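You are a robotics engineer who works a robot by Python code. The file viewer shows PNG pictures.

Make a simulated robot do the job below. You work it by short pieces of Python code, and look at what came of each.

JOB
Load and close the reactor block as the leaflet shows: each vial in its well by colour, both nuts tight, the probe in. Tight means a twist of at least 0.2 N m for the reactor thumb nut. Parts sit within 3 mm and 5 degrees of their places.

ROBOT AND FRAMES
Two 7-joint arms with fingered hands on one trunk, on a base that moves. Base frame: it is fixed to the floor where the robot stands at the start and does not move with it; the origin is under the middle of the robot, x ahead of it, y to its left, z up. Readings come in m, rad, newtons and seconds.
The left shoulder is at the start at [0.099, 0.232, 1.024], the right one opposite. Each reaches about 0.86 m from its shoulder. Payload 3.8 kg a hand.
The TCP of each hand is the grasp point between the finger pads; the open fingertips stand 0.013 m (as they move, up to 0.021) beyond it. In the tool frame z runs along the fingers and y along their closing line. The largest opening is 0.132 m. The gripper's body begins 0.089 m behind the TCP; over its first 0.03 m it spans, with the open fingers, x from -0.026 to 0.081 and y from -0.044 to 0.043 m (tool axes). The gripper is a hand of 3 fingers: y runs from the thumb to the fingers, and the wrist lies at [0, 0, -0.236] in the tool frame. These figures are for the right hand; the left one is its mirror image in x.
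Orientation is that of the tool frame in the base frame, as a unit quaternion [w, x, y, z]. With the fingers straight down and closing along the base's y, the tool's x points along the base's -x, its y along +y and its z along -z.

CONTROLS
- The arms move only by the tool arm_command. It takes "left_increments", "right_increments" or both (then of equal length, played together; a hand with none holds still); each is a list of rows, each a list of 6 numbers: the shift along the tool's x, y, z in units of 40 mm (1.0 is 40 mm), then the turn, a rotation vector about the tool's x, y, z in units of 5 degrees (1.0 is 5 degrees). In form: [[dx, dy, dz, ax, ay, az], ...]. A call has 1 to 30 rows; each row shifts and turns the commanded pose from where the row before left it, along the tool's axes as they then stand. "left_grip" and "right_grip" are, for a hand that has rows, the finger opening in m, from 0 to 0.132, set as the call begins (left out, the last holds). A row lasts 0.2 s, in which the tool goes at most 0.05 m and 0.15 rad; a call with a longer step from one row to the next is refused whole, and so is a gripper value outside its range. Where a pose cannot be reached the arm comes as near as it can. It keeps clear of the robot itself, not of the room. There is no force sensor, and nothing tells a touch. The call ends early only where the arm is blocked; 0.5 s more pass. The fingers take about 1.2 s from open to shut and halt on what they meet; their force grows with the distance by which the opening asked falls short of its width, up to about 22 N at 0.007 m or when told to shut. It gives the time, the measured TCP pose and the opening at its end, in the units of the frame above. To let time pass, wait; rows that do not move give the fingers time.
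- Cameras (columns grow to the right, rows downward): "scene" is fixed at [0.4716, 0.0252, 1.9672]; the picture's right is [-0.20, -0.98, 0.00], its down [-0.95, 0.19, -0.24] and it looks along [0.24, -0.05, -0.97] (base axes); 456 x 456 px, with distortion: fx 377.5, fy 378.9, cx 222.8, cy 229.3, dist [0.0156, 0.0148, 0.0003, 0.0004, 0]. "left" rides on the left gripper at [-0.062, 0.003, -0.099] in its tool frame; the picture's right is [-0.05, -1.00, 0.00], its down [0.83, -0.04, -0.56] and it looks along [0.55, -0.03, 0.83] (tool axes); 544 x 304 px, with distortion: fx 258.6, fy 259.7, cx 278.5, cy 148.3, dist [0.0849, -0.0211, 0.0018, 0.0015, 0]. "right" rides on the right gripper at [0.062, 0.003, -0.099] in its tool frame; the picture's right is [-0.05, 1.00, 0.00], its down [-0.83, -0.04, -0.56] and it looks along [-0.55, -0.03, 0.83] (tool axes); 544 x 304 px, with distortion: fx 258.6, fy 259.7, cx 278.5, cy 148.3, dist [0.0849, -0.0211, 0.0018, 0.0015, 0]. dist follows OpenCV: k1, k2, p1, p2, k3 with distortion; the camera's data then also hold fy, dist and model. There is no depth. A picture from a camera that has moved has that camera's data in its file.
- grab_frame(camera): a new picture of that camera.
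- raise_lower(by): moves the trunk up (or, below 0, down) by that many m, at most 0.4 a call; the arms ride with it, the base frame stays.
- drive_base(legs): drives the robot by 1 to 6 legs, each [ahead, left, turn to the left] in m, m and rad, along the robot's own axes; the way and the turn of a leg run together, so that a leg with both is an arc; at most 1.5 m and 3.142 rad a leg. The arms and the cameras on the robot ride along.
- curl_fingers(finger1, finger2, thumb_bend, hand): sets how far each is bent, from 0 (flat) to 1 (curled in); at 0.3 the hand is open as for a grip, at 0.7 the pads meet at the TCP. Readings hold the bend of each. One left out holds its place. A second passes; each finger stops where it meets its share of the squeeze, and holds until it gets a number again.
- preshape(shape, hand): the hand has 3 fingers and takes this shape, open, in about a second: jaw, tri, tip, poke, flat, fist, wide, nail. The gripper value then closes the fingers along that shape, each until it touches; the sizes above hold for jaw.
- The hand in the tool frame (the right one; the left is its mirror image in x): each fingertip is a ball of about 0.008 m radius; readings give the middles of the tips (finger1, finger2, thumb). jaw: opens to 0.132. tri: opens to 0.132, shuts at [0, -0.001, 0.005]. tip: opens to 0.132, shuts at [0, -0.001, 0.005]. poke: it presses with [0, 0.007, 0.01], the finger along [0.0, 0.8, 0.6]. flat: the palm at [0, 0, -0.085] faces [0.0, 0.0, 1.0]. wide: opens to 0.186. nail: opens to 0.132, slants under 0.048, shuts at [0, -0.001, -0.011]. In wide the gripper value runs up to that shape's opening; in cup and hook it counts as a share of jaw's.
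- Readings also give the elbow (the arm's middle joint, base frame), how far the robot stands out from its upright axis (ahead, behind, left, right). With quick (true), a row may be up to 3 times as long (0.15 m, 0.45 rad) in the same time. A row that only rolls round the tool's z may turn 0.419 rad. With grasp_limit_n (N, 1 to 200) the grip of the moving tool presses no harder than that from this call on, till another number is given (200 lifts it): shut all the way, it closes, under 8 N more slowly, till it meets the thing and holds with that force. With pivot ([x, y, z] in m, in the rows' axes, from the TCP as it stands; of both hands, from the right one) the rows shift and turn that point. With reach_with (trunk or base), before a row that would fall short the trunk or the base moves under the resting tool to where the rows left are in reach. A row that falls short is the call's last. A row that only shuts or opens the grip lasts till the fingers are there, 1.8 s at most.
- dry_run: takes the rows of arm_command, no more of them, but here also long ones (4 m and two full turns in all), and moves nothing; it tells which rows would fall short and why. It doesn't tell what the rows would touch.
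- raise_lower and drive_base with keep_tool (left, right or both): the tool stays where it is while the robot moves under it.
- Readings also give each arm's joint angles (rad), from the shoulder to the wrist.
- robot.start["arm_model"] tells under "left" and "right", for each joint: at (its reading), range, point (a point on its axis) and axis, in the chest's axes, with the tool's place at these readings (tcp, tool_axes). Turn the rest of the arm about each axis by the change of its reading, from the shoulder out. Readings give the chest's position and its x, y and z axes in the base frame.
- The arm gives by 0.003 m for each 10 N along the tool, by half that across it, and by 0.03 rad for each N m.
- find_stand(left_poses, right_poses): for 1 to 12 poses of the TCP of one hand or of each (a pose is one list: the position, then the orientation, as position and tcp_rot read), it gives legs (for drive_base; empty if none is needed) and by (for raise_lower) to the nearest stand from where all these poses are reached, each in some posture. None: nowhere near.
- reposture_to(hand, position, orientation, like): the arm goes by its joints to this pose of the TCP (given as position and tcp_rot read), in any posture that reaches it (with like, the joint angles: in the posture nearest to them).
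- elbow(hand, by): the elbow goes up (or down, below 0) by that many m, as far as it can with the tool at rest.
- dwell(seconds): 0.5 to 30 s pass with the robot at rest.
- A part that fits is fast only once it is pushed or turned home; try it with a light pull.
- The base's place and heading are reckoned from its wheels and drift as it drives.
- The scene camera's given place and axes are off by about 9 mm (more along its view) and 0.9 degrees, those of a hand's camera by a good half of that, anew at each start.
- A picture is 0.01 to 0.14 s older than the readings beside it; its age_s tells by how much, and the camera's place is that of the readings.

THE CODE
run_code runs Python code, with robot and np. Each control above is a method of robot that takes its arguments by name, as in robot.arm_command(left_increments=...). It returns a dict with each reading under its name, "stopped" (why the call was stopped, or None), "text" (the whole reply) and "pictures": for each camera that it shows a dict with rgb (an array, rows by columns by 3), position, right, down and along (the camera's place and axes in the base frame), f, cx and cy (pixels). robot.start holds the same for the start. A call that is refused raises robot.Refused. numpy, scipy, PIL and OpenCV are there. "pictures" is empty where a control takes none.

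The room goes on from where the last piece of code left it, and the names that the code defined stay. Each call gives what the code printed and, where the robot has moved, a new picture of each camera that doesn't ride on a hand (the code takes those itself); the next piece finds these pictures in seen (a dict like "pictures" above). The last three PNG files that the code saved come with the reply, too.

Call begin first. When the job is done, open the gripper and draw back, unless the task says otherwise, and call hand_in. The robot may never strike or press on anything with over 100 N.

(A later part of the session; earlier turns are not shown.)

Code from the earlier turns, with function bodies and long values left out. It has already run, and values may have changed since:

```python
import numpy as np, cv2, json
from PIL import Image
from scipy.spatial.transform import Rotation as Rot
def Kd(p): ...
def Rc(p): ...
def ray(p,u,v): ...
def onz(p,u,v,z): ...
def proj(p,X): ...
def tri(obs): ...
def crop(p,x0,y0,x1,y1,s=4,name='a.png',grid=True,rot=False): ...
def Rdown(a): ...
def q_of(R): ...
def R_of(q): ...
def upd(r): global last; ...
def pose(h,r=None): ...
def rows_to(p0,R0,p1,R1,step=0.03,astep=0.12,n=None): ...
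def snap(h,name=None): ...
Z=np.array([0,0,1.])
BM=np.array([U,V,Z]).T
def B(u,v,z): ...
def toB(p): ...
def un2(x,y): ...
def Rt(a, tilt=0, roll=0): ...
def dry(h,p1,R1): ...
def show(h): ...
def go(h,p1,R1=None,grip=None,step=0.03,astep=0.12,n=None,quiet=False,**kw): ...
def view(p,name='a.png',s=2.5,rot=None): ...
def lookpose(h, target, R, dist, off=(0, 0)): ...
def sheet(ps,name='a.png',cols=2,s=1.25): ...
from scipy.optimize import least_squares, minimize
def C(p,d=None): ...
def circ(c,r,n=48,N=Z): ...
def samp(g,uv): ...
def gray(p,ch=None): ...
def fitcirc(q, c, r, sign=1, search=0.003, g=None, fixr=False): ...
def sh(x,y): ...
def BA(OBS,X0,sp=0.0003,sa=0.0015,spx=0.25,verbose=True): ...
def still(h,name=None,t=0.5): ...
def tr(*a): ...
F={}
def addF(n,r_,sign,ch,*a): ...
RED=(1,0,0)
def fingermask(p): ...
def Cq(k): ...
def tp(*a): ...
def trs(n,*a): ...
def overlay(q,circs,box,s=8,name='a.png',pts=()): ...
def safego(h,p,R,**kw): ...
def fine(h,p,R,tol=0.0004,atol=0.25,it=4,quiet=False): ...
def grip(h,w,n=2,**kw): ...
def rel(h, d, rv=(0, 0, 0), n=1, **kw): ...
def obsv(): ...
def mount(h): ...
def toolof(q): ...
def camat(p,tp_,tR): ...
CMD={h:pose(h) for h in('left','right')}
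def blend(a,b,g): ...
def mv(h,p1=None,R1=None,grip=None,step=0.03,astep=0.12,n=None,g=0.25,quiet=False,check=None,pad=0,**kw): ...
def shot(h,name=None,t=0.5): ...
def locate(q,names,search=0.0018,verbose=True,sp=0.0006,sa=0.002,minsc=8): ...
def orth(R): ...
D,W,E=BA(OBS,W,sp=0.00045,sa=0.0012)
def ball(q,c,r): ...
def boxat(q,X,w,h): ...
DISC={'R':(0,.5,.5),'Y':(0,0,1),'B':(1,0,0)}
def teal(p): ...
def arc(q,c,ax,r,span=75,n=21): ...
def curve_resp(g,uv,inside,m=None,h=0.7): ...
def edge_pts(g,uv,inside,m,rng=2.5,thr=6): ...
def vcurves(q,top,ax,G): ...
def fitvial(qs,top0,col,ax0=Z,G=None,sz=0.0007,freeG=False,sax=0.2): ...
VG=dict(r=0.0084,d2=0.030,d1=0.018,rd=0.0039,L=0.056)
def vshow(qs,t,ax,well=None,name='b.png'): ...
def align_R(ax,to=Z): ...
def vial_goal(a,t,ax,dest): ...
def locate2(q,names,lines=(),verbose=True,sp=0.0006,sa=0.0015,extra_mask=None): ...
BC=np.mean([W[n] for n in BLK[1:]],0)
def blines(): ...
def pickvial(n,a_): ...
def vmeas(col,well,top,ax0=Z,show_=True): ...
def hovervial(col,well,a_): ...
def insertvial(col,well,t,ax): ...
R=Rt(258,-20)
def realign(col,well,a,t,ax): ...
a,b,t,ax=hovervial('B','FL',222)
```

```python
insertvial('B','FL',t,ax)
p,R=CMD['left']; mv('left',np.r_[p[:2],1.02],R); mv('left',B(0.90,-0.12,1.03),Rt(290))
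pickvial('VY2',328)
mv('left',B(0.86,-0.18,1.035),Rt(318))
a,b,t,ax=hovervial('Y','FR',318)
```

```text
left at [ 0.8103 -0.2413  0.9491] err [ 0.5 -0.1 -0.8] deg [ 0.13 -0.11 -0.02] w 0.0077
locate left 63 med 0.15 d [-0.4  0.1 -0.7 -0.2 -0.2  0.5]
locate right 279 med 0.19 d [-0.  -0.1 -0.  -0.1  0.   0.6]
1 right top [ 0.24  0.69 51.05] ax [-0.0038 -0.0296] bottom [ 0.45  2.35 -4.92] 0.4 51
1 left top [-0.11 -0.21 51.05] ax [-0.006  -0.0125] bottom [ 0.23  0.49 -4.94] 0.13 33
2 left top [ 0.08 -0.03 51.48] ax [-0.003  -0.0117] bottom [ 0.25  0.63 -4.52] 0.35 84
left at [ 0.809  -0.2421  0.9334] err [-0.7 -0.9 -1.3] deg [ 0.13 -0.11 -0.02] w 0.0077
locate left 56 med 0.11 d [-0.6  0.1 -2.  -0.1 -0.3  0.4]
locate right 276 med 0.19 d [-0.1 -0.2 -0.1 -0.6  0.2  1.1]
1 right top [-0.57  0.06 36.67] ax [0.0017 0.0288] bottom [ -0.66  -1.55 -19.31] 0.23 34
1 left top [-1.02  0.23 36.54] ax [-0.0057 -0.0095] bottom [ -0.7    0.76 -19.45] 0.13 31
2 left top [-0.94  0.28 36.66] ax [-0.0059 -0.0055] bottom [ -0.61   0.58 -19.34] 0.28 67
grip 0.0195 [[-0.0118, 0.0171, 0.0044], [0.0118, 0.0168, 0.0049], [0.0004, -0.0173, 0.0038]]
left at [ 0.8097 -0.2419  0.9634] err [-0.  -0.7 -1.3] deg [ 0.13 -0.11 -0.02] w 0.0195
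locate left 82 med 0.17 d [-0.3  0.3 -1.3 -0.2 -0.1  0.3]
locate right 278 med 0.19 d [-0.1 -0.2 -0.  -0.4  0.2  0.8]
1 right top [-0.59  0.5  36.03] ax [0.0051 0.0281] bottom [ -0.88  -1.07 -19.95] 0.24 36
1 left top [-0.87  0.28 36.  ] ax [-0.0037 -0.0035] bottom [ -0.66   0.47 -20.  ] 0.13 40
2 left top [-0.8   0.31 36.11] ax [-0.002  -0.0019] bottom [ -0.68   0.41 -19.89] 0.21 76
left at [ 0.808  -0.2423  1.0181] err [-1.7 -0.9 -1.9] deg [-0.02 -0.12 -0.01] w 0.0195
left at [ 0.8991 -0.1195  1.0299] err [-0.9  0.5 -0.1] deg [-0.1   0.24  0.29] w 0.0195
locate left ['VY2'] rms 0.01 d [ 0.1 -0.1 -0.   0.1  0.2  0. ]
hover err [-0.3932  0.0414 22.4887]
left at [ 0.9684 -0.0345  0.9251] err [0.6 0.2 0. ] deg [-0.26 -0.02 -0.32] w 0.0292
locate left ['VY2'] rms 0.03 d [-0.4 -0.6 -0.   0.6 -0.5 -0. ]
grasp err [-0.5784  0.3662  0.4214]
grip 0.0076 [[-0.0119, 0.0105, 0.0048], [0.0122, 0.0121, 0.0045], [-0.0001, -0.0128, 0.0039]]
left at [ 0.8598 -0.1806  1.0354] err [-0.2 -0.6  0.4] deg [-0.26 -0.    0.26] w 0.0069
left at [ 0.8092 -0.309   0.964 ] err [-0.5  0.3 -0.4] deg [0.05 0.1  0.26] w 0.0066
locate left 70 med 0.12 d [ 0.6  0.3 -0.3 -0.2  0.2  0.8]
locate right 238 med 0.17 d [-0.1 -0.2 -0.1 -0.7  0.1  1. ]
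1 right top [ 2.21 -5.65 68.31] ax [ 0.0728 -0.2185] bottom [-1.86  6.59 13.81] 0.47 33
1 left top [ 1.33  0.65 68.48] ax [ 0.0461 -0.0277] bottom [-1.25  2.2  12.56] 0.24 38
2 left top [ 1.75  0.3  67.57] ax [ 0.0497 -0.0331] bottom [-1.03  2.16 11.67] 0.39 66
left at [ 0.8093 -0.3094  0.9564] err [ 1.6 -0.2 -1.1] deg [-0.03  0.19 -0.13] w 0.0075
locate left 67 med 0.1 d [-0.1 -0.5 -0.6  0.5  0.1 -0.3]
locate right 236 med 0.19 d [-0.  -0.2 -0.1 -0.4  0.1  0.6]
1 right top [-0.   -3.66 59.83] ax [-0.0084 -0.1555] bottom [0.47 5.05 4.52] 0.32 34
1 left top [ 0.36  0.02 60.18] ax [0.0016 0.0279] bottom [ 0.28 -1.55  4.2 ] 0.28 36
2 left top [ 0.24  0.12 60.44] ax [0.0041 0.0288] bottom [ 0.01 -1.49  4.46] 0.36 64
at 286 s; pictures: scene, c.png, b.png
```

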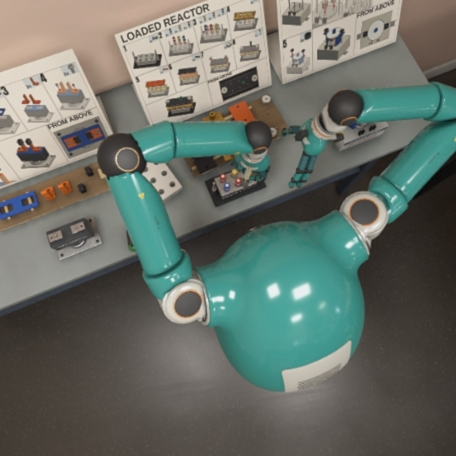

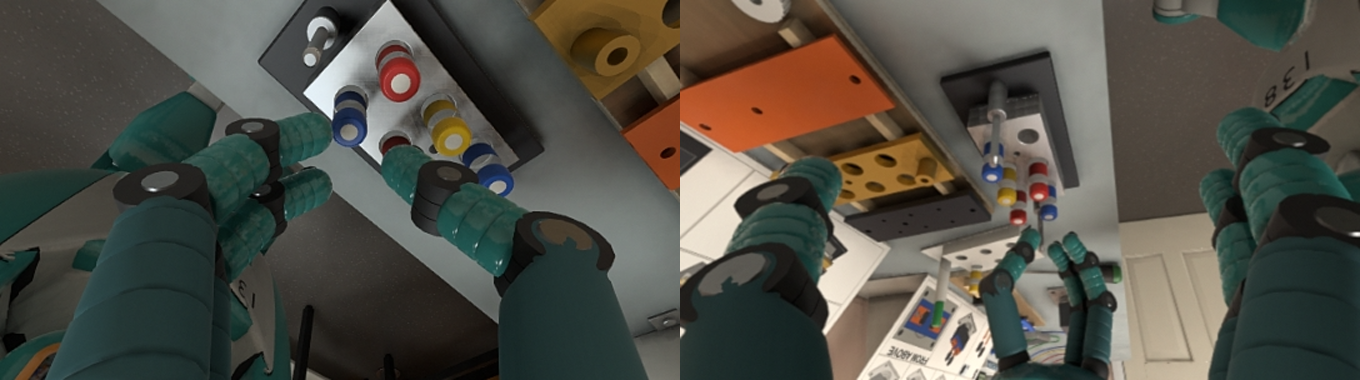

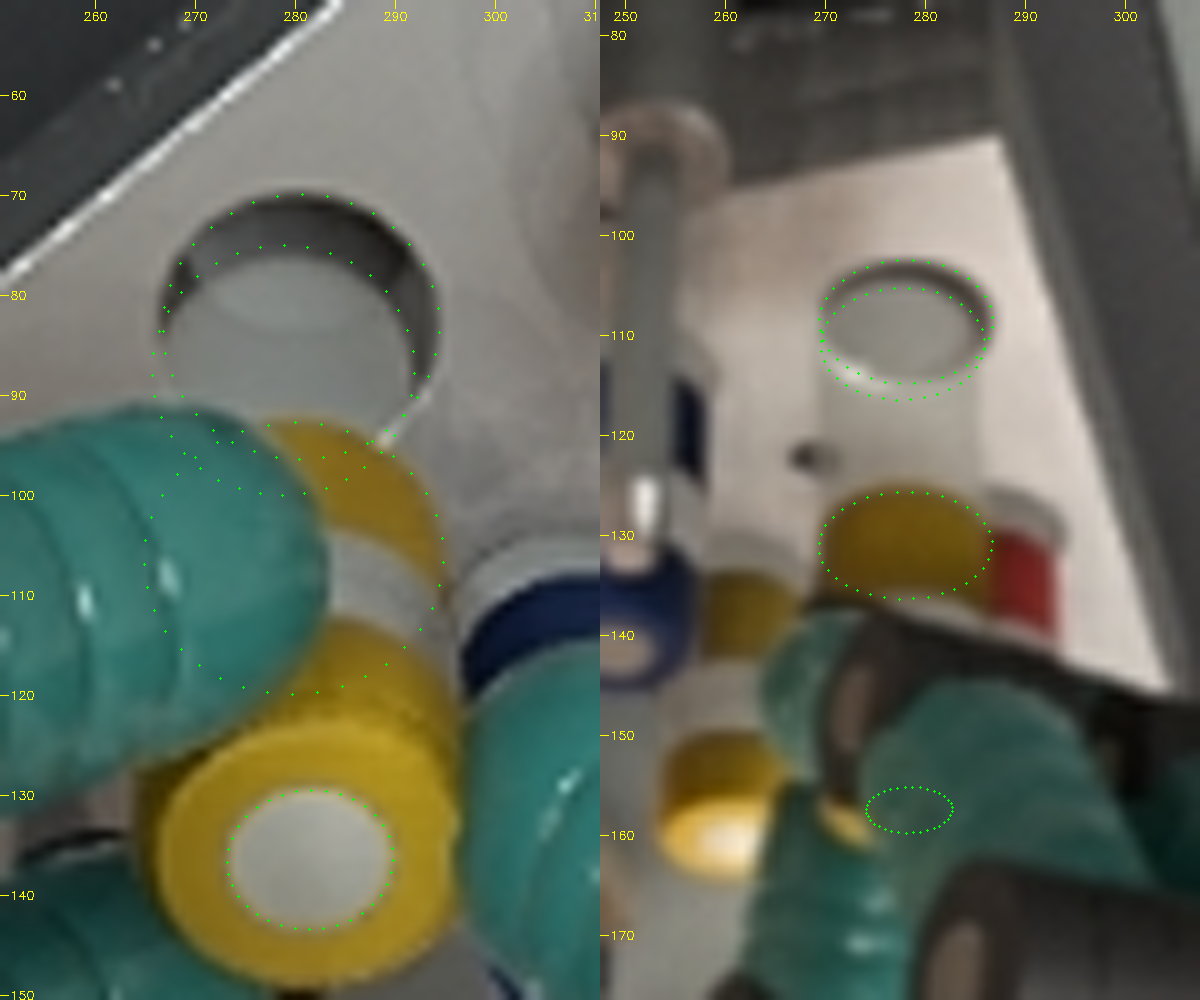

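```python
p,R=CMD['left']; d=W['FR']+Z*0.0035-(t-ax*VG['L'])
mv('left',p+d,R,g=0)
a,b,t,ax=vmeas('Y','FR',W['FR']+Z*0.0595)
```

```text
left at [ 0.8077 -0.3064  0.9556] err [-0.1  1.4 -0.9] deg [-0.03  0.19 -0.13] w 0.0074
locate left 70 med 0.1 d [-0.4  0.4  0.1 -0.2  0.1 -0.9]
locate right 230 med 0.19 d [-0.1 -0.2 -0.1 -0.2  0.2  0.4]
1 right top [-0.82 -3.63 59.36] ax [-0.0183 -0.1726] bottom [0.2  6.04 4.21] 0.3 33
1 left top [-0.44  1.69 59.52] ax [-0.0002  0.0315] bottom [-0.43 -0.08  3.55] 0.2 36
2 left top [-0.28  1.56 59.22] ax [0.0005 0.0296] bottom [-0.31 -0.09  3.25] 0.33 65
at 287 s; pictures: scene, b.png
```

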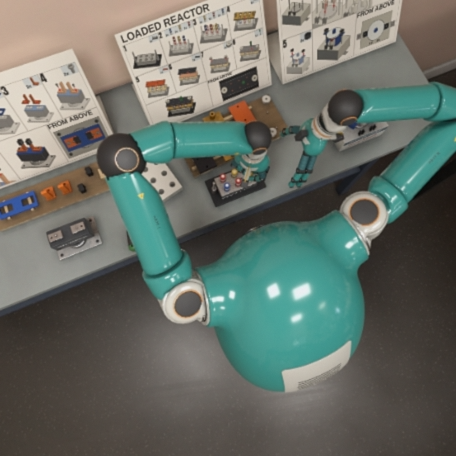

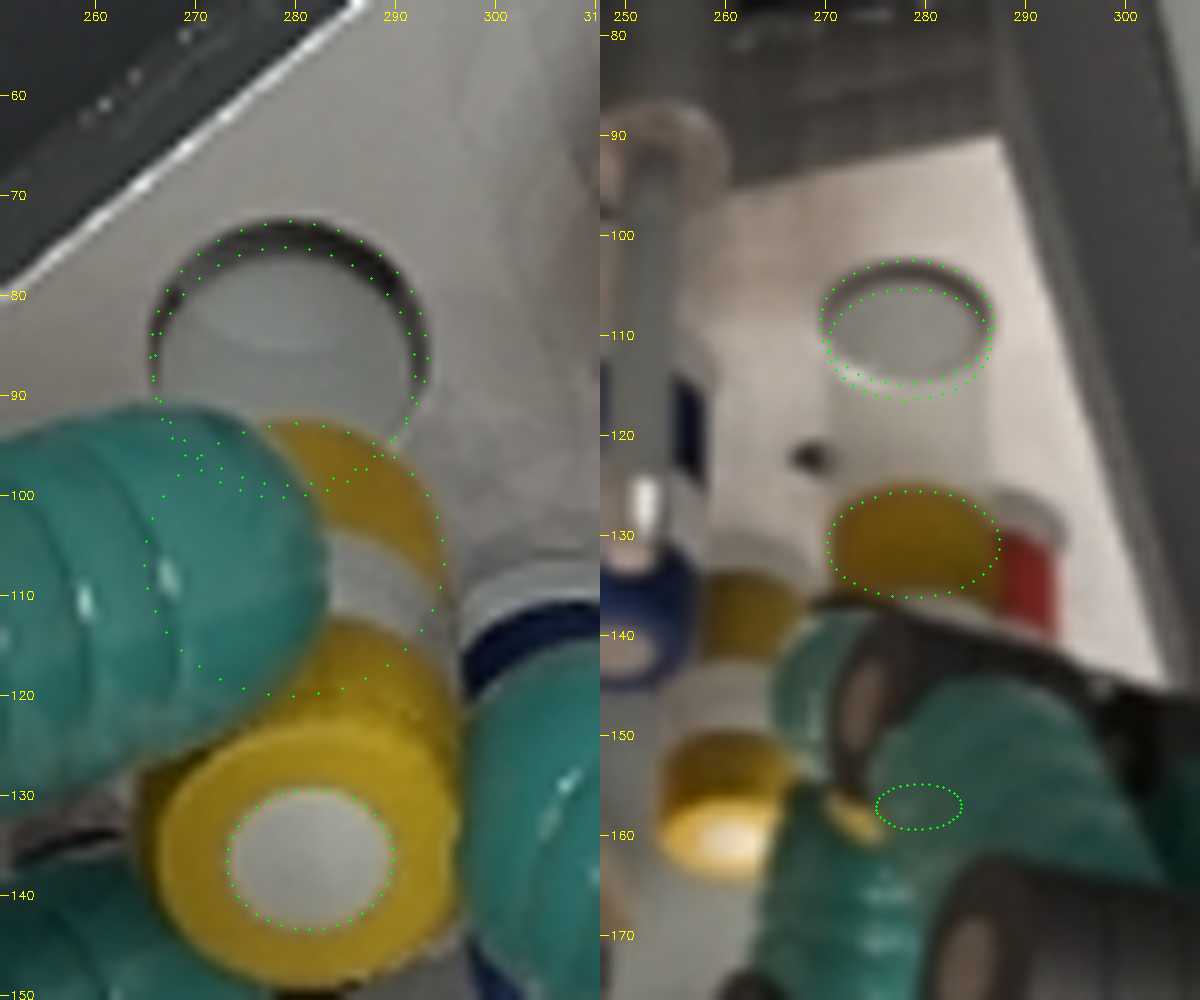

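```python
insertvial('Y','FR',t,ax)
p,R=CMD['left']; mv('left',np.r_[p[:2],1.01],R)
R=Rt(270,-28); mv('left',lookpose('left',BC,R,0.25),R)
a=locate2(shot('left'),['P','Y1','Y2','Y3','Y4','Yn'],blines()); b=locate2(shot('right'),['P','Y1','Y2','Y3','Y4','Yn'],blines())
WELL=dict(BL='R',BM='Y',BR='B',FL='B',FM='R',FR='Y')
for n,c_ in WELL.items():
    c,r_,s_=fitcirc(a,W[n]+Z*0.036,0.0039,-1,0.002,gray(a,DISC[c_])); print(n,np.round(toB(c-W[n])*1e3,2),r_,s_)
    W['T'+n]=c; F['T'+n]=dict(r=0.0039,sign=-1,ch=DISC[c_])
sheet([a,b],cols=1,s=2)
```

```text
left at [ 0.8082 -0.3078  0.9468] err [ 0.2 -0.1 -1.5] deg [-0.03  0.19 -0.13] w 0.0075
locate left 74 med 0.12 d [ 0.5  0.6 -0.1 -0.6  1.  -0.1]
locate right 219 med 0.19 d [-0.  -0.2 -0.  -0.2  0.1  0.3]
1 right top [-0.11 -3.91 50.9 ] ax [-0.0332 -0.2073] bottom [ 1.75  7.7  -3.85] 0.38 36
1 left top [ 0.14  0.93 51.34] ax [-0.0023  0.0098] bottom [ 0.26  0.38 -4.65] 0.2 36
2 left top [-0.    1.03 51.6 ] ax [-0.0106  0.0102] bottom [ 0.59  0.45 -4.4 ] 0.38 66
left at [ 0.8097 -0.3096  0.9325] err [ 1.7 -0.9 -0.4] deg [-0.03  0.19 -0.13] w 0.0078
locate left 85 med 0.11 d [ 0.3 -0.1 -0.5  0.8  0.2 -0.2]
locate right 195 med 0.18 d [-0.  -0.2 -0.  -0.1  0.   0.1]
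1 right top [ 3.96  0.17 36.66] ax [0.1563 0.0382] bottom [ -4.79  -1.97 -18.61] 0.49 29
1 left top [ 0.19 -0.14 36.56] ax [0.0001 0.0073] bottom [  0.19  -0.55 -19.43] 0.19 36
2 left top [ 0.26 -0.19 36.48] ax [-0.0018  0.0064] bottom [  0.36  -0.54 -19.52] 0.44 63
grip 0.0191 [[-0.012, 0.0175, 0.0051], [0.0114, 0.017, 0.0052], [0.0002, -0.0174, 0.0036]]
left at [ 0.808  -0.308   0.9638] err [-0.1  0.7  0.9] deg [-0.03  0.19 -0.13] w 0.0191
locate left 83 med 0.1 d [-0.3  0.5  0.1 -0.2 -0.2 -0.3]
locate right 220 med 0.19 d [-0.  -0.1 -0.1 -0.2  0.1  0.7]
1 right top [ 0.55  0.17 35.61] ax [ 0.0116 -0.0127] bottom [ -0.1    0.89 -20.38] 0.54 48
1 left top [ 0.67 -0.66 36.19] ax [ 0.0072 -0.004 ] bottom [  0.27  -0.44 -19.81] 0.3 51
2 left top [ 0.57 -0.61 36.38] ax [ 0.0071 -0.0041] bottom [  0.17  -0.38 -19.62] 0.43 96
left at [ 0.8096 -0.31    1.0091] err [ 1.6 -1.5 -0.9] deg [-0.13  0.2   0.01] w 0.0191
left at [ 0.8216 -0.2573  1.0286] err [2.6 1.4 0.2] deg [-0.05 -0.03 -0.02] w 0.0191
locate left 138 med 0.18 d [ 0.  -0.1 -0.6  0.1 -2.7  1.8]
locate right 231 med 0.19 d [-0.  -0.2  0.  -0.3  0.   0.7]
BL [-0.33  0.47 36.  ] 0.003901909431960612 25.185714993150814
BM [-0.44 -0.44 36.  ] 0.0038286697238593356 20.848167026325573
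BR [ 0.2   0.18 36.  ] 0.003937819160708067 26.195651772830065
FL [-0.3   0.36 36.  ] 0.003940355413243671 12.452653435109658
FM [ 2.17 -0.02 36.  ] 0.0026757329716530125 18.967809683127182
FR [ 0.64 -0.67 36.  ] 0.0038571102283145317 20.469103850811024
at 300 s; pictures: scene, b.png, c.png, a.png
```

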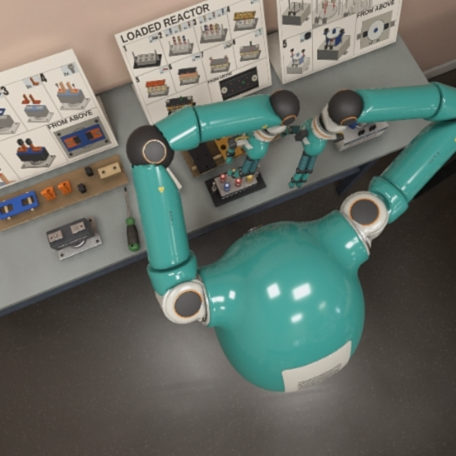

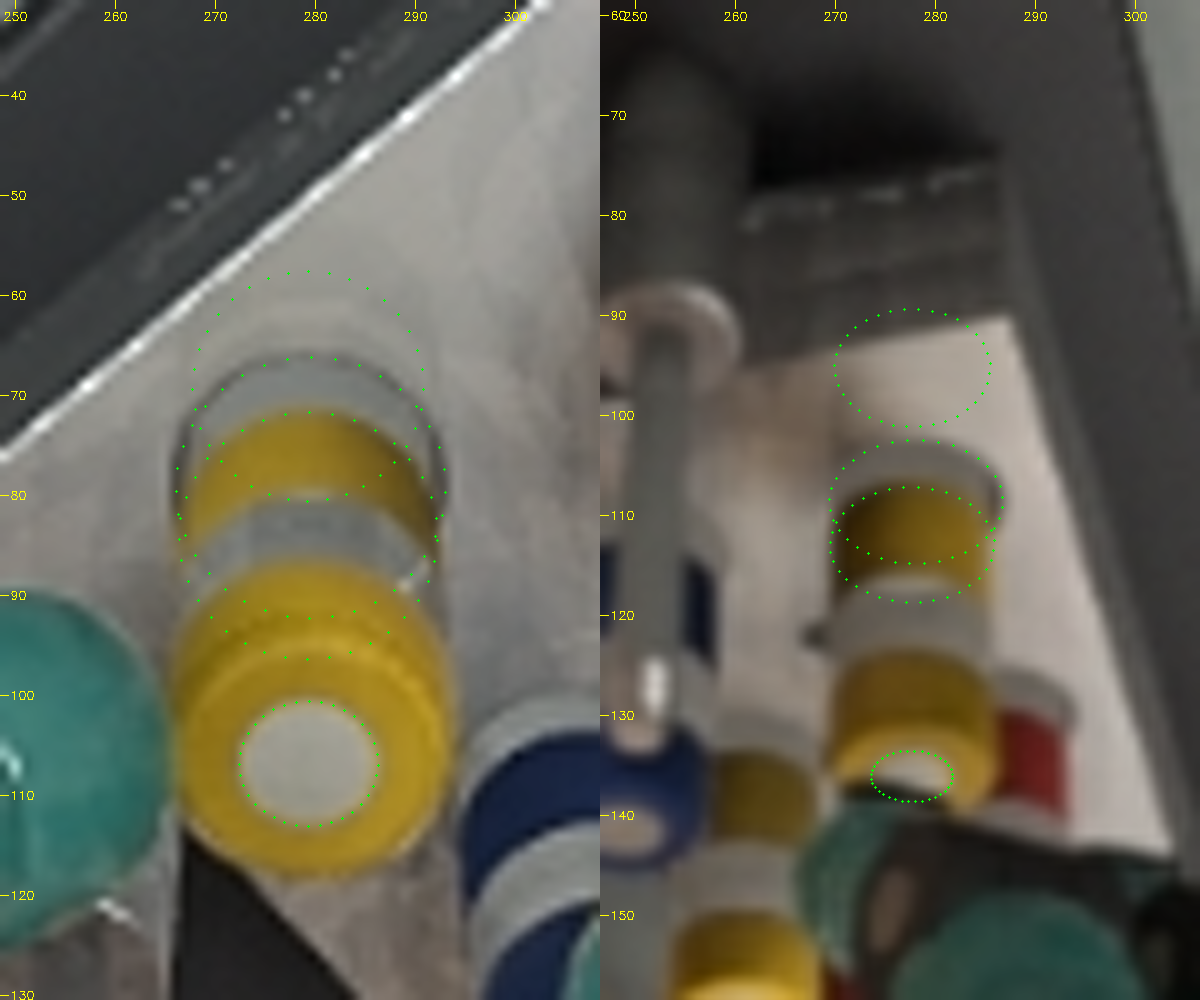

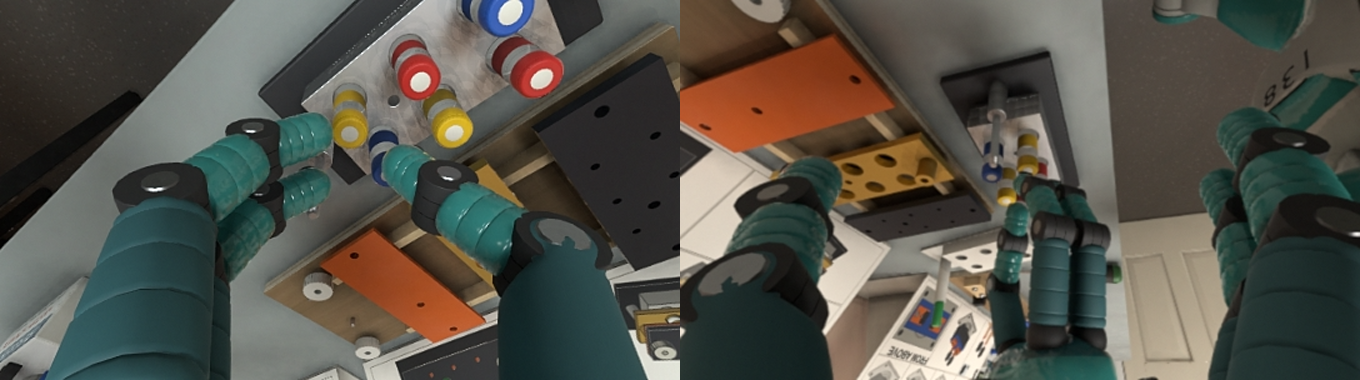

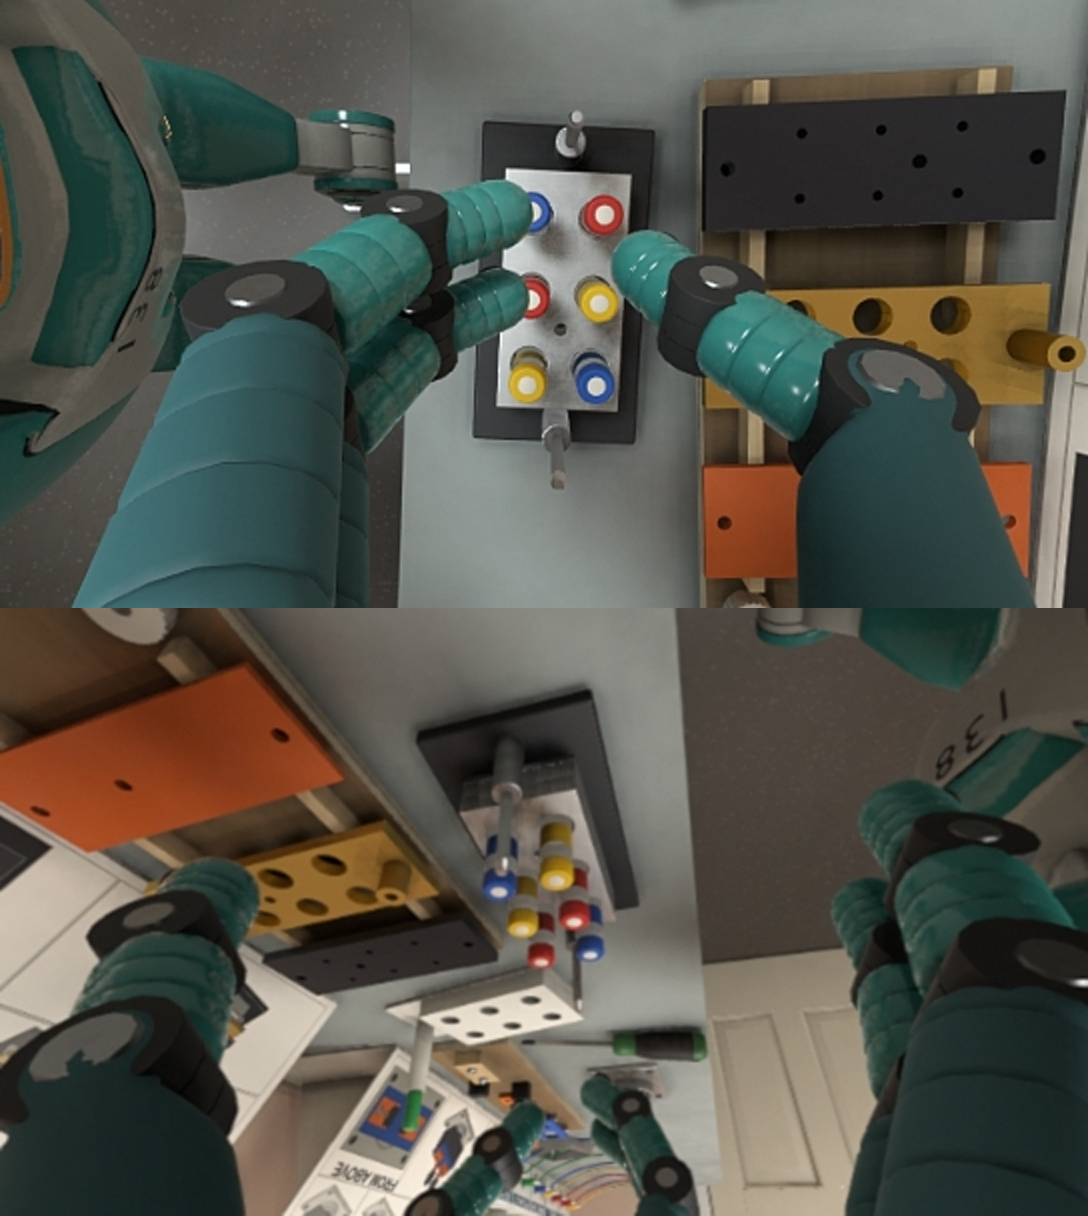

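```python
W['TFM']=W['FM']+B(0.0003,-0.0001,0.036); W['TFL']=W['FL']+B(-0.0006,0.0003,0.036)
def pframe(n,f_):
    c=(W[n]+W[f_])/2; e=W[f_]-W[n]; e[2]=0; L=np.linalg.norm(e); e/=L; return c,e,np.cross(Z,e),L
for nm,(n,f_),z,obs in [('brass',('Yn','Yf'),0.8947,[('dr1',1041,85),('dr1',1136,73),('dr1',1141,297),('dr1',1064,303),('dr4',237,906),('dr4',254,985),('dr4',479,878),('dr4',479,962)]),('orange',('On','Of'),0.8907,[('dr0',393,63),('dr0',490,50),('dr0',479,266),('dr0',405,271),('dr5',891,832),('dr5',914,923),('dr5',1161,796),('dr5',1159,897)])]:
    c,e,w,L=pframe(n,f_); print(nm,toB(c),toB(e),L)
    for k,x,y in obs:
        X=onz(Cq(k),*sh(x,y),z)-c; print('  ',round(X@e*1e3,1),round(X@w*1e3,1))
# black plate holes
Kobs={'Kn':[('dr2',389,463),('dr4',231,808),('dl0',372,143),('dr3',1081,506)],'Kf':[('dr2',403,659),('dr4',462,775),('dl0',440,263),('dl1',1309,100)],'Kp':[('dr2',398,594),('dr4',374,790),('dl0',417,222),('dl1',1242,60)]}
for n in Kobs: W[n]=trs(n,*Kobs[n])
crop(Cq('cl4'),320,30,520,230,6,'a.png');crop(b,0,10,260,190,5,'b.png');
```

```text
brass [ 0.9752 -0.2958  0.9148] [0.9975 0.0708 0.    ] 0.1402518672940319
   -80.4 -28.7
   -79.7 30.0
   79.6 28.6
   79.7 -28.9
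   -79.6 28.7
   -79.8 -28.9
   80.2 28.0
   79.9 -29.2
orange [ 0.9814 -0.3857  0.8907] [0.9974 0.0715 0.    ] 0.13998637236327552
   -79.7 -28.1
   -79.2 29.0
   80.9 30.2
   80.3 -28.2
   -78.6 28.4
   -79.0 -28.3
   80.6 28.0
   81.0 -29.8
Kn [ 0.8991 -0.2129  0.8933] [array([-0.5,  0.3]), array([0., 0.]), array([0.3, 0.2]), array([ 0.1, -0.5])]
Kf [ 1.0378 -0.2038  0.8963] [array([-0.6, -0.5]), array([-0.8,  1.2]), array([1.3, 0.3]), array([-0.1,  0. ])]
Kp [ 0.987  -0.207   0.8949] [array([-0.5, -0.2]), array([-0.5, -0.2]), array([0.6, 0.1]), array([-0.2,  0.6])]
at 300 s; pictures: a.png, b.png
```

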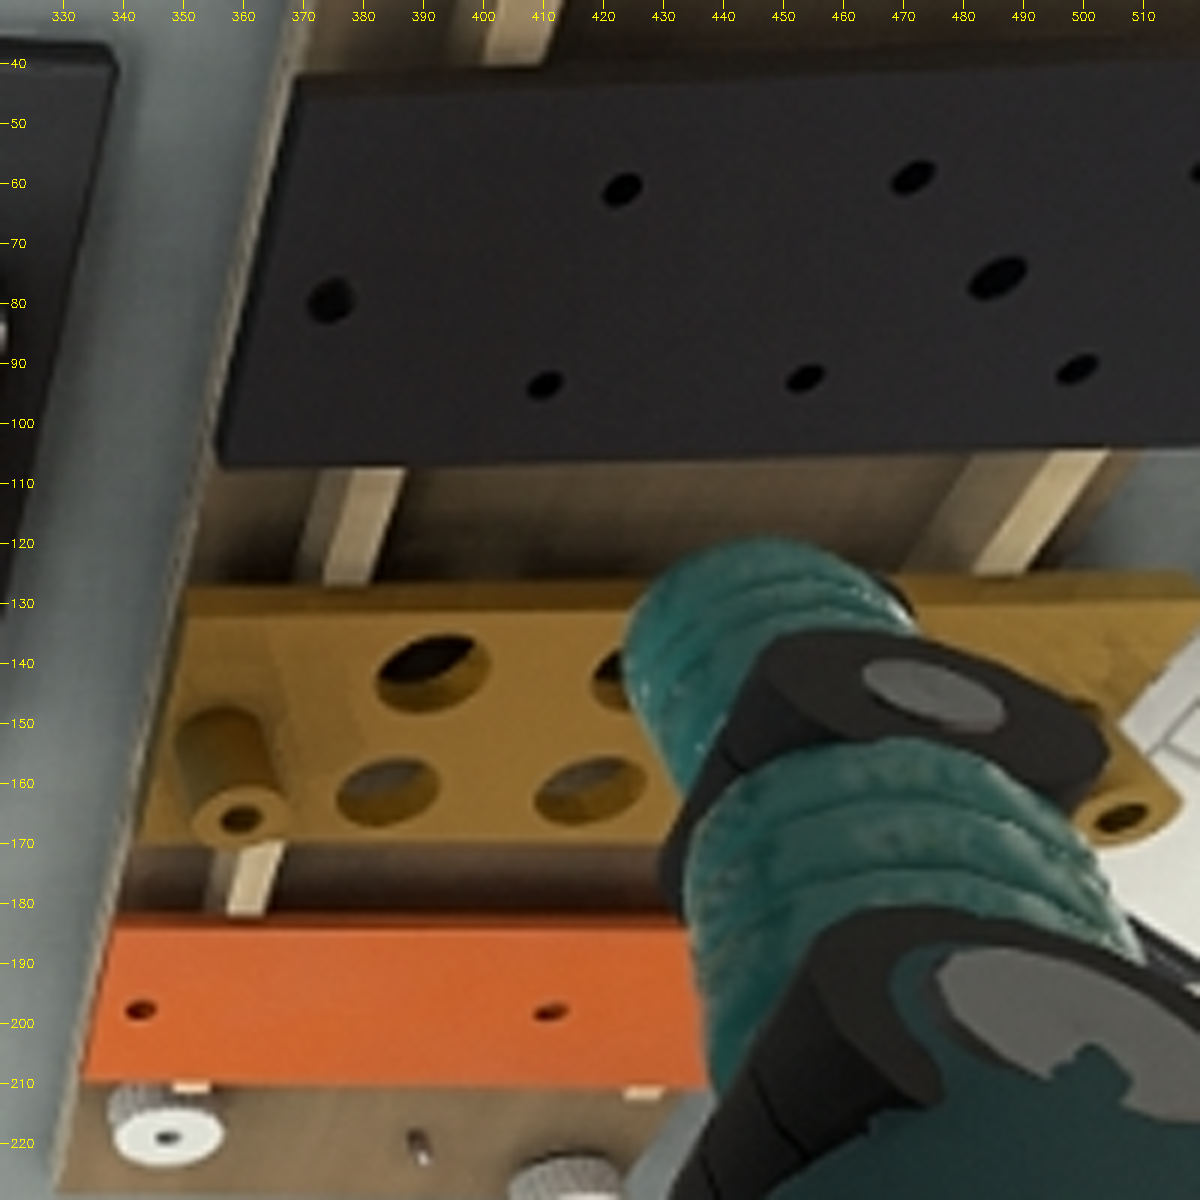

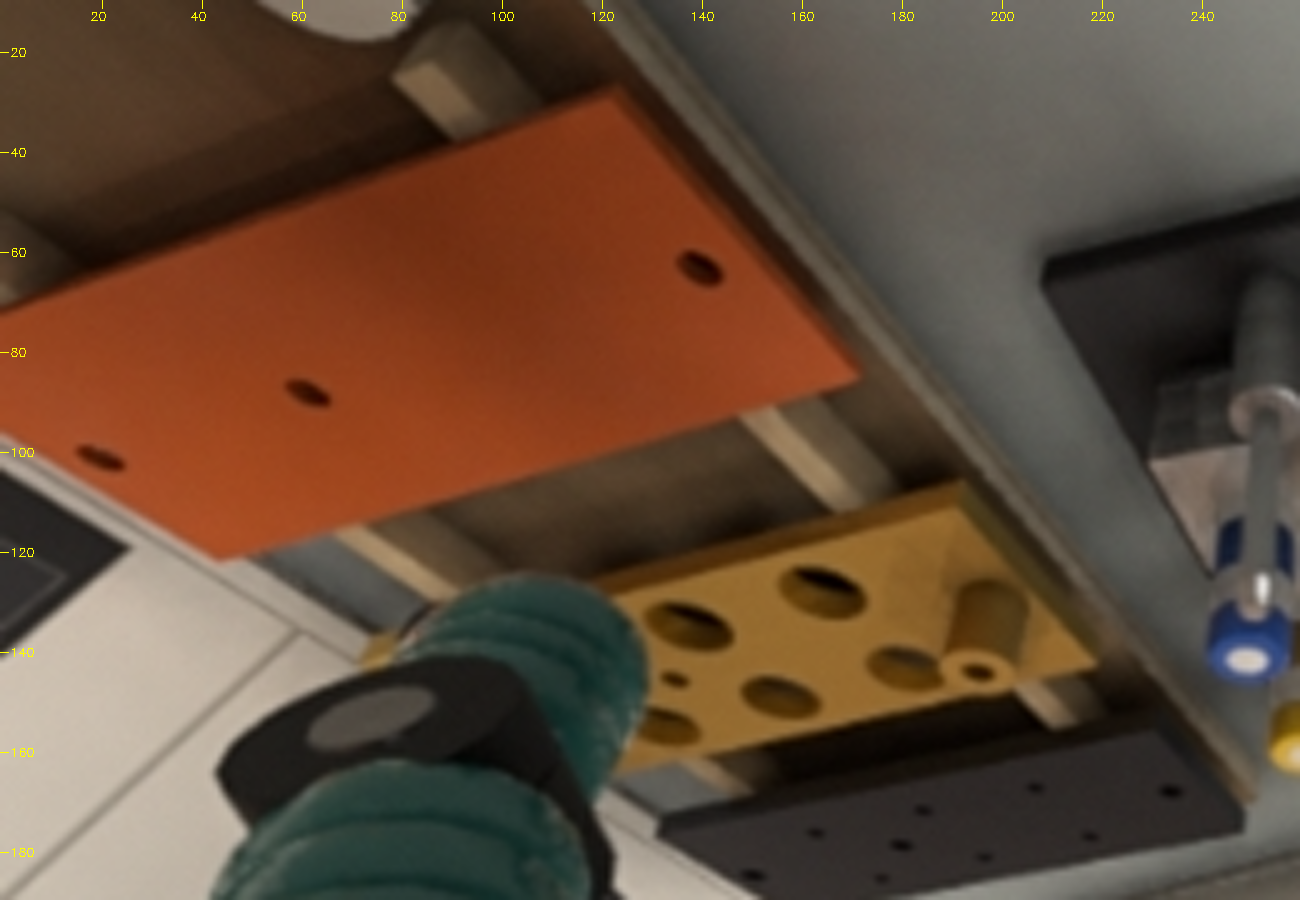

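```python
R=Rt(270,15); pL=lookpose('left',B(0.823,-0.255,0.94),R,0.26); print(toB(pL))
mv('left',pL,R,grip=0.132)
cY,eY,wY,_=pframe('Yn','Yf'); cY[2]=0.8947
aY=np.degrees(np.arctan2(toB(eY)[1],toB(eY)[0])); print(aY)
p,R=CMD['right']; mv('right',B(0.88,-0.42,1.03),Rt(220))
R=Rt(180+aY); mv('right',cY+Z*0.06,R)
for w_ in (0.056,0.070): grip('right',w_,n=4)
b=locate2(shot('right'),['Y1','Y2','Y3','Y4','Y5','Y6','Yp','Yf','Op','Of']); a=shot('left')
sheet([a,b],cols=1,s=2); show('right')
```

```text
[ 0.8187 -0.1452  1.0318]
left at [ 0.8187 -0.1457  1.0308] err [-0.  -0.5 -1. ] deg [ 0.02 -0.46 -0.02] w 0.1314
4.058414377676592
right at [ 0.8804 -0.421   1.0303] err [ 0.4 -1.   0.3] deg [-0.22 -0.06 -0.22] w 0.1316
right at [ 0.9762 -0.2962  0.9533] err [ 1.  -0.4 -1.4] deg [-0.09  0.35  0.12] w 0.1316
grip 0.0556 [[0.0119, 0.0344, 0.0054], [-0.0123, 0.0349, 0.006], [0.0004, -0.0371, 0.0044]]
grip 0.0685 [[0.0122, 0.0417, 0.005], [-0.0118, 0.042, 0.0047], [0.0002, -0.044, 0.0042]]
locate right 288 med 0.1 d [-0.6 -0.2  0.3  0.1 -0.3 -0.8]
right uvz [ 0.9761 -0.2961  0.9534] x [-0.9973 -0.0728  0.004 ] z [-0.004   0.0002 -1.    ] w 0.0685 j [2.138, 0.838, -1.299, 1.618, 1.792, -1.648, -0.38]
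at 311 s; pictures: scene, a.png
```

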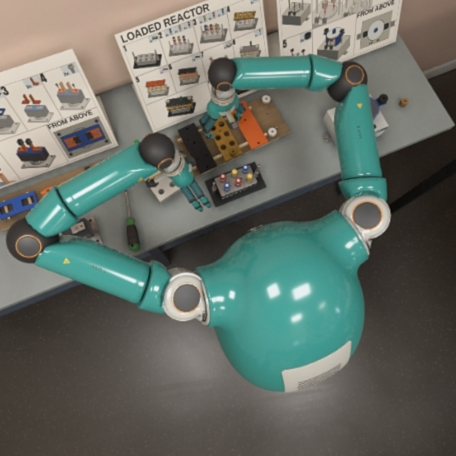

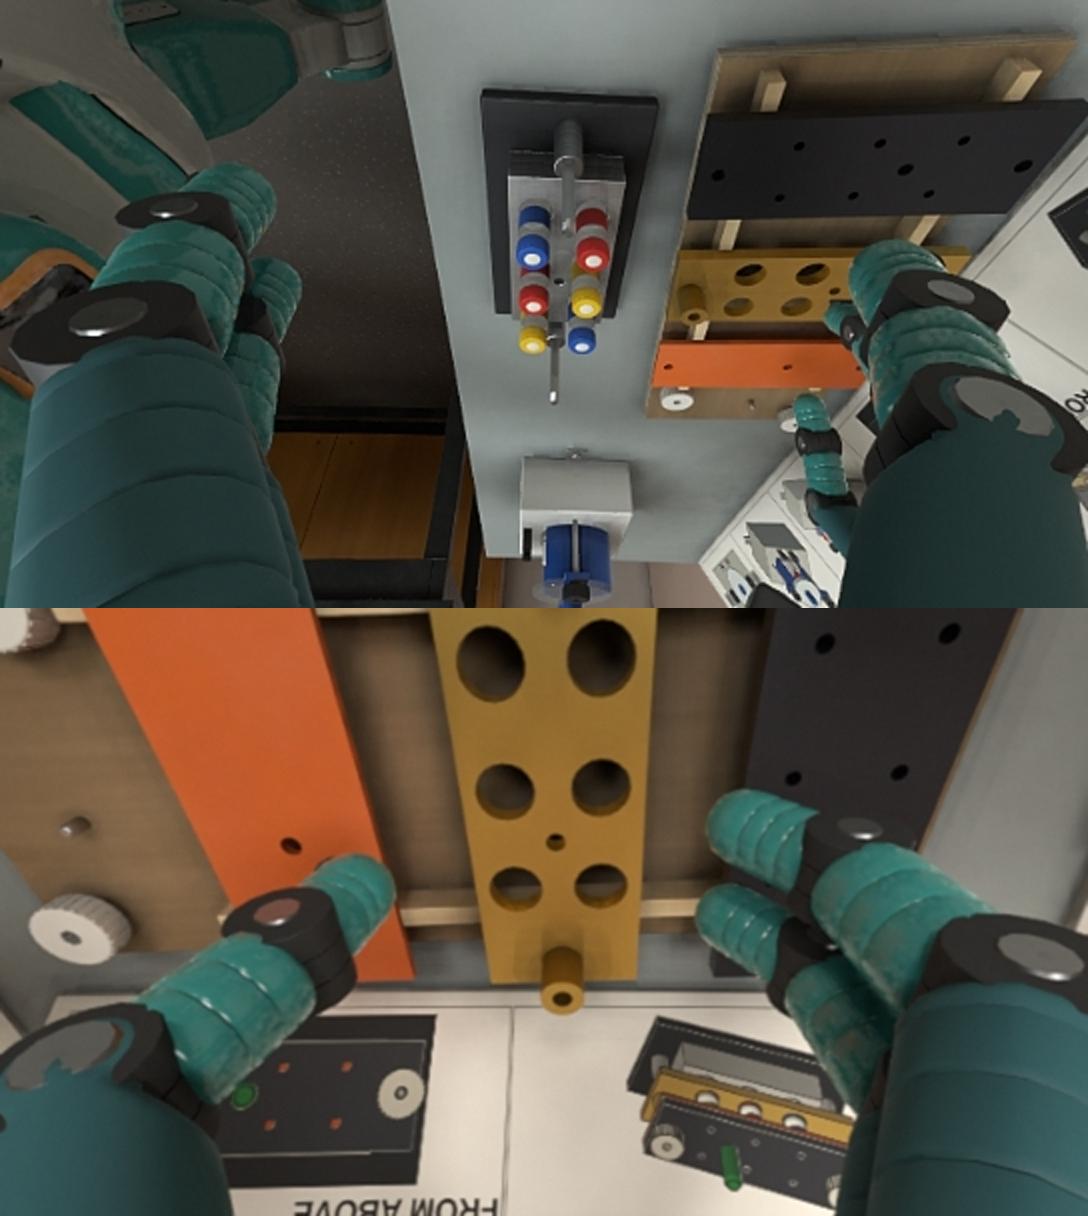

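```python
tp_,tR=toolof(b)
def intool(q,u,v,x):
    tp_,tR=toolof(q); o=tR.T@(q['position']-tp_); r=tR.T@ray(q,u,v); return o+r*(x-o[0])/r[0]
for n,(x,y),X in [('f knuckle',(860,829),0.021),('f knuckle2',(1040,960),0.023),('t knuckle',(277,911),0.010),('t knuckle2',(65,1050),0.012),('f tip',(741,826),0.012),('t tip',(362,888),0)]:
    print(n,intool(b,(x-.5)/2,(y-608-.5)/2,X)*1e3)
cK,eK,wK,_=pframe('Kn','Kf'); cO,eO,wO,_=pframe('On','Of')
print((cK-cY)@wY,(cO-cY)@wY)
```

```text
f knuckle [ 21.      53.3679 -17.5057]
f knuckle2 [ 23.      54.5728 -52.0869]
t knuckle [ 10.     -46.9365 -18.4396]
t knuckle2 [ 12.     -57.5049 -50.3381]
f tip [12.     41.9094  3.4859]
t tip [  0.     -41.6966   4.3899]
0.08773073039885038 -0.09009594688238885
at 311 s; pictures: none, as the robot has not moved
```

```python
YF=['Y1','Y2','Y3','Y4','Y5','Y6','Yp','Yf']
CMD['right']=toolof(b)
R=Rt(180+aY); tgt=cY+R@np.array([0,0.001,0])+Z*0.0008
mv('right',tgt+Z*0.02,R,grip=0.065,step=0.012,g=0)
b=locate2(shot('right'),YF+['Op','Of']); CMD['right']=toolof(b); print(toB(CMD['right'][0]-tgt)*1e3)
mv('right',tgt,R,step=0.006,g=0)
b=locate2(shot('right'),YF+['Op','Of']); print(toB(toolof(b)[0]-tgt)*1e3,np.degrees(Rot.from_matrix(R.T@toolof(b)[1]).as_rotvec()))
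a=shot('left'); sheet([a,b],cols=1,s=2)
```

```text
right at [ 0.9744 -0.2932  0.9169] err [-0.8  1.6  1.4] deg [ 0.1  -0.24 -0.35] w 0.0645
locate right 295 med 0.2 d [-0.3  0.2  0.4 -1.  -0.6 -0.6]
[ 0.2363  0.7461 21.0301]
right at [ 0.9754 -0.2947  0.8953] err [ 0.2  0.1 -0.2] deg [-0.01 -0.23  0.12] w 0.0645
locate right 314 med 0.2 d [-0.6 -0.1  0.6 -1.1 -0.2 -0.2]
[ 0.527  -0.4352 -0.063 ] [ 0.0583 -0.2525 -0.145 ]
at 315 s; pictures: scene, a.png
```

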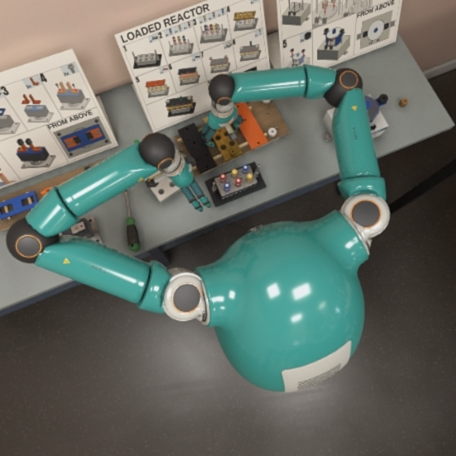

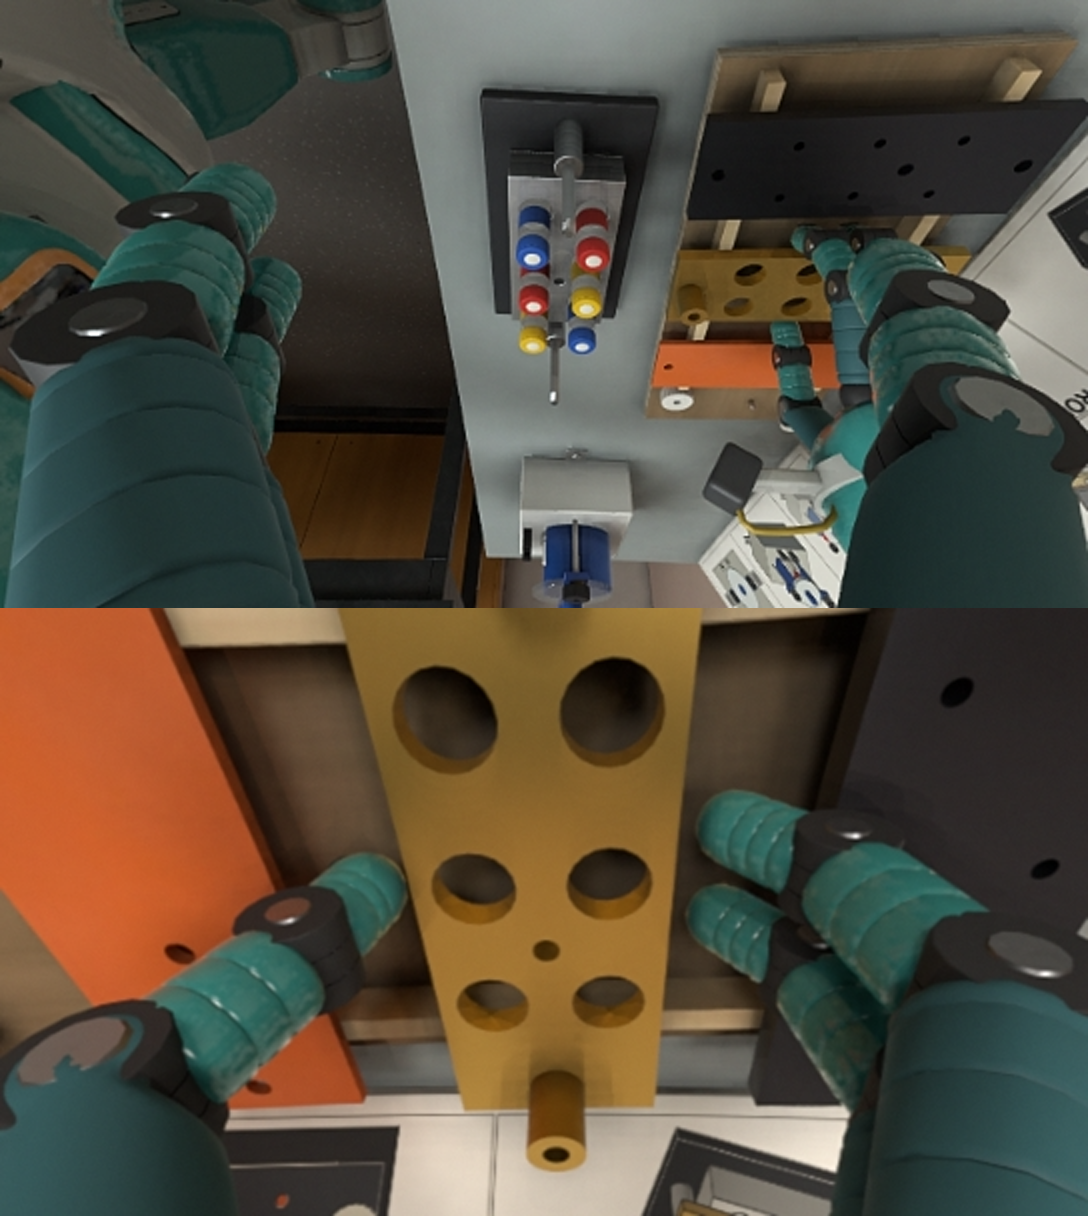

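```python
def pcirc(x,y,z,r,sg,ch): return (circ([x,y,z],r,32),np.array([x,y,z]),sg,ch)
def pline(a,b,ins,sg,ch,n=26): return (np.linspace(np.array(a,float),np.array(b,float),n)[1:-1],np.array(ins,float),sg,ch)
YCH=(.5,.5,-1)
def outline(ch,sg): 
    c=[(-.08,-.029,0),(.08,-.029,0),(.08,.029,0),(-.08,.029,0)]
    return [pline(c[i],c[(i+1)%4],(0,0,0),sg,ch) for i in range(4)]
MY=[pcirc(x,y,0,0.00925,-1,RED) for x in(-.036,0,.036) for y in(-.015,.015)]+[pcirc(.018,0,0,.003,-1,RED)]+[pcirc(x,0,.02,.0034,-1,RED) for x in(-.07,.07)]+outline(RED,1)
def fitplate(qs,M,c0,R0,sp=0.003,sa=0.03,rngs=(5,3,2,1.3),thr=10,absg=False):
    ms=[teal(q) for q in qs]; gs=[{ch:gray(q,ch) for ch in {m[3] for m in M}} for q in qs]
    un=lambda x:(c0+x[:3],Rot.from_rotvec(x[3:]).as_matrix()@R0); x=np.zeros(6)
    for rng in rngs:
        c,R=un(x); ed=[]
        for q,m,g in zip(qs,ms,gs):
            for P,ins,sg,ch in M:
                Pw=c+P@R.T; v=Pw-q['position']; vis=(v@q['along'])/np.linalg.norm(v,axis=1)>0.58
                if vis.sum()<4: continue
                P=P[vis]; e,nn,ok=edge_pts(sg*g[ch],proj(q,Pw[vis]),proj(q,c+R@ins)[0],m,rng,thr)
                if ok.any(): ed.append((q,P[ok],e[ok],nn[ok]))
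        def f(x):
            c,R=un(x); return np.concatenate([((proj(q,c+P@R.T)-e)*nn).sum(1)/0.6 for q,P,e,nn in ed]+[x[:3]/sp,x[3:]/sa])
        res=least_squares(f,x,x_scale=1e-3,loss='soft_l1',f_scale=0.7); x=res.x
    c,R=un(x); return c,R,(len(res.fun)-6,round(float(np.median(np.abs(res.fun[:-6])))*0.6,2))
def pshow(qs,M,c,R,name='a.png',extra=(),s=2.5,boxes=None):
    out=[]
    for i,q in enumerate(qs):
        x0,y0,x1,y1=boxes[i] if boxes else (0,0,544,304)
        im=crop(q,x0,y0,x1,y1,s,None,grid=False)
        for P,col in [(c+m[0]@R.T,(0,255,0)) for m in M]+[(e,(255,0,255)) for e in extra]:
            v=P-q['position']; P=P[(v@q['along'])/np.linalg.norm(v,axis=1)>0.58]
            if len(P):
                for a_,b_ in proj(q,P): cv2.circle(im,(int(round((a_-x0+.5)*s)),int(round((b_-y0+.5)*s))),1,col,-1)
        out.append(im)
    Image.fromarray(np.hstack(out) if boxes else np.vstack(out)).save(name)
RY=np.array([eY,wY,Z]).T
c,R_,inf=fitplate([b],MY,cY,RY); print('before',toB(c-cY)*1e3,np.degrees(Rot.from_matrix(R_@RY.T).as_rotvec())@BM,inf)
tp0,tR0=toolof(b)
r=grip('right',0.0,n=3,grasp_limit_n=22)
p,R=CMD['right']; mv('right',p+Z*0.02,R,step=0.005)
b=shot('right'); tp_,tR=toolof(b)
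cT,RT=tR0.T@(cY-tp0),tR0.T@RY
c,R_,inf=fitplate([b],MY,tp_+tR@cT,tR@RT); print('in hand',tR.T@(c-tp_)*1e3,cT*1e3,np.degrees(Rot.from_matrix(RT.T@tR.T@R_).as_rotvec()),inf)
cT,RT=tR.T@(c-tp_),tR.T@R_
pshow([b],MY,c,R_)
```

```text
before [-0.1088 -0.0225  0.1743] [-0.0477  0.0486 -0.0261] (294, 0.14)
grip 0.052 [[0.0123, 0.0346, 0.0048], [-0.0122, 0.0338, 0.0051], [-0.0001, -0.0347, 0.0039]]
right at [ 0.9756 -0.2945  0.9154] err [ 0.5  0.3 -0.1] deg [-0.01 -0.23  0.12] w 0.0521
in hand [0.6799 0.369  0.2905] [ 0.4995 -0.5265  0.7353] [-0.4776  0.1303  0.0066] (256, 0.11)
at 318 s; pictures: scene, a.png
```

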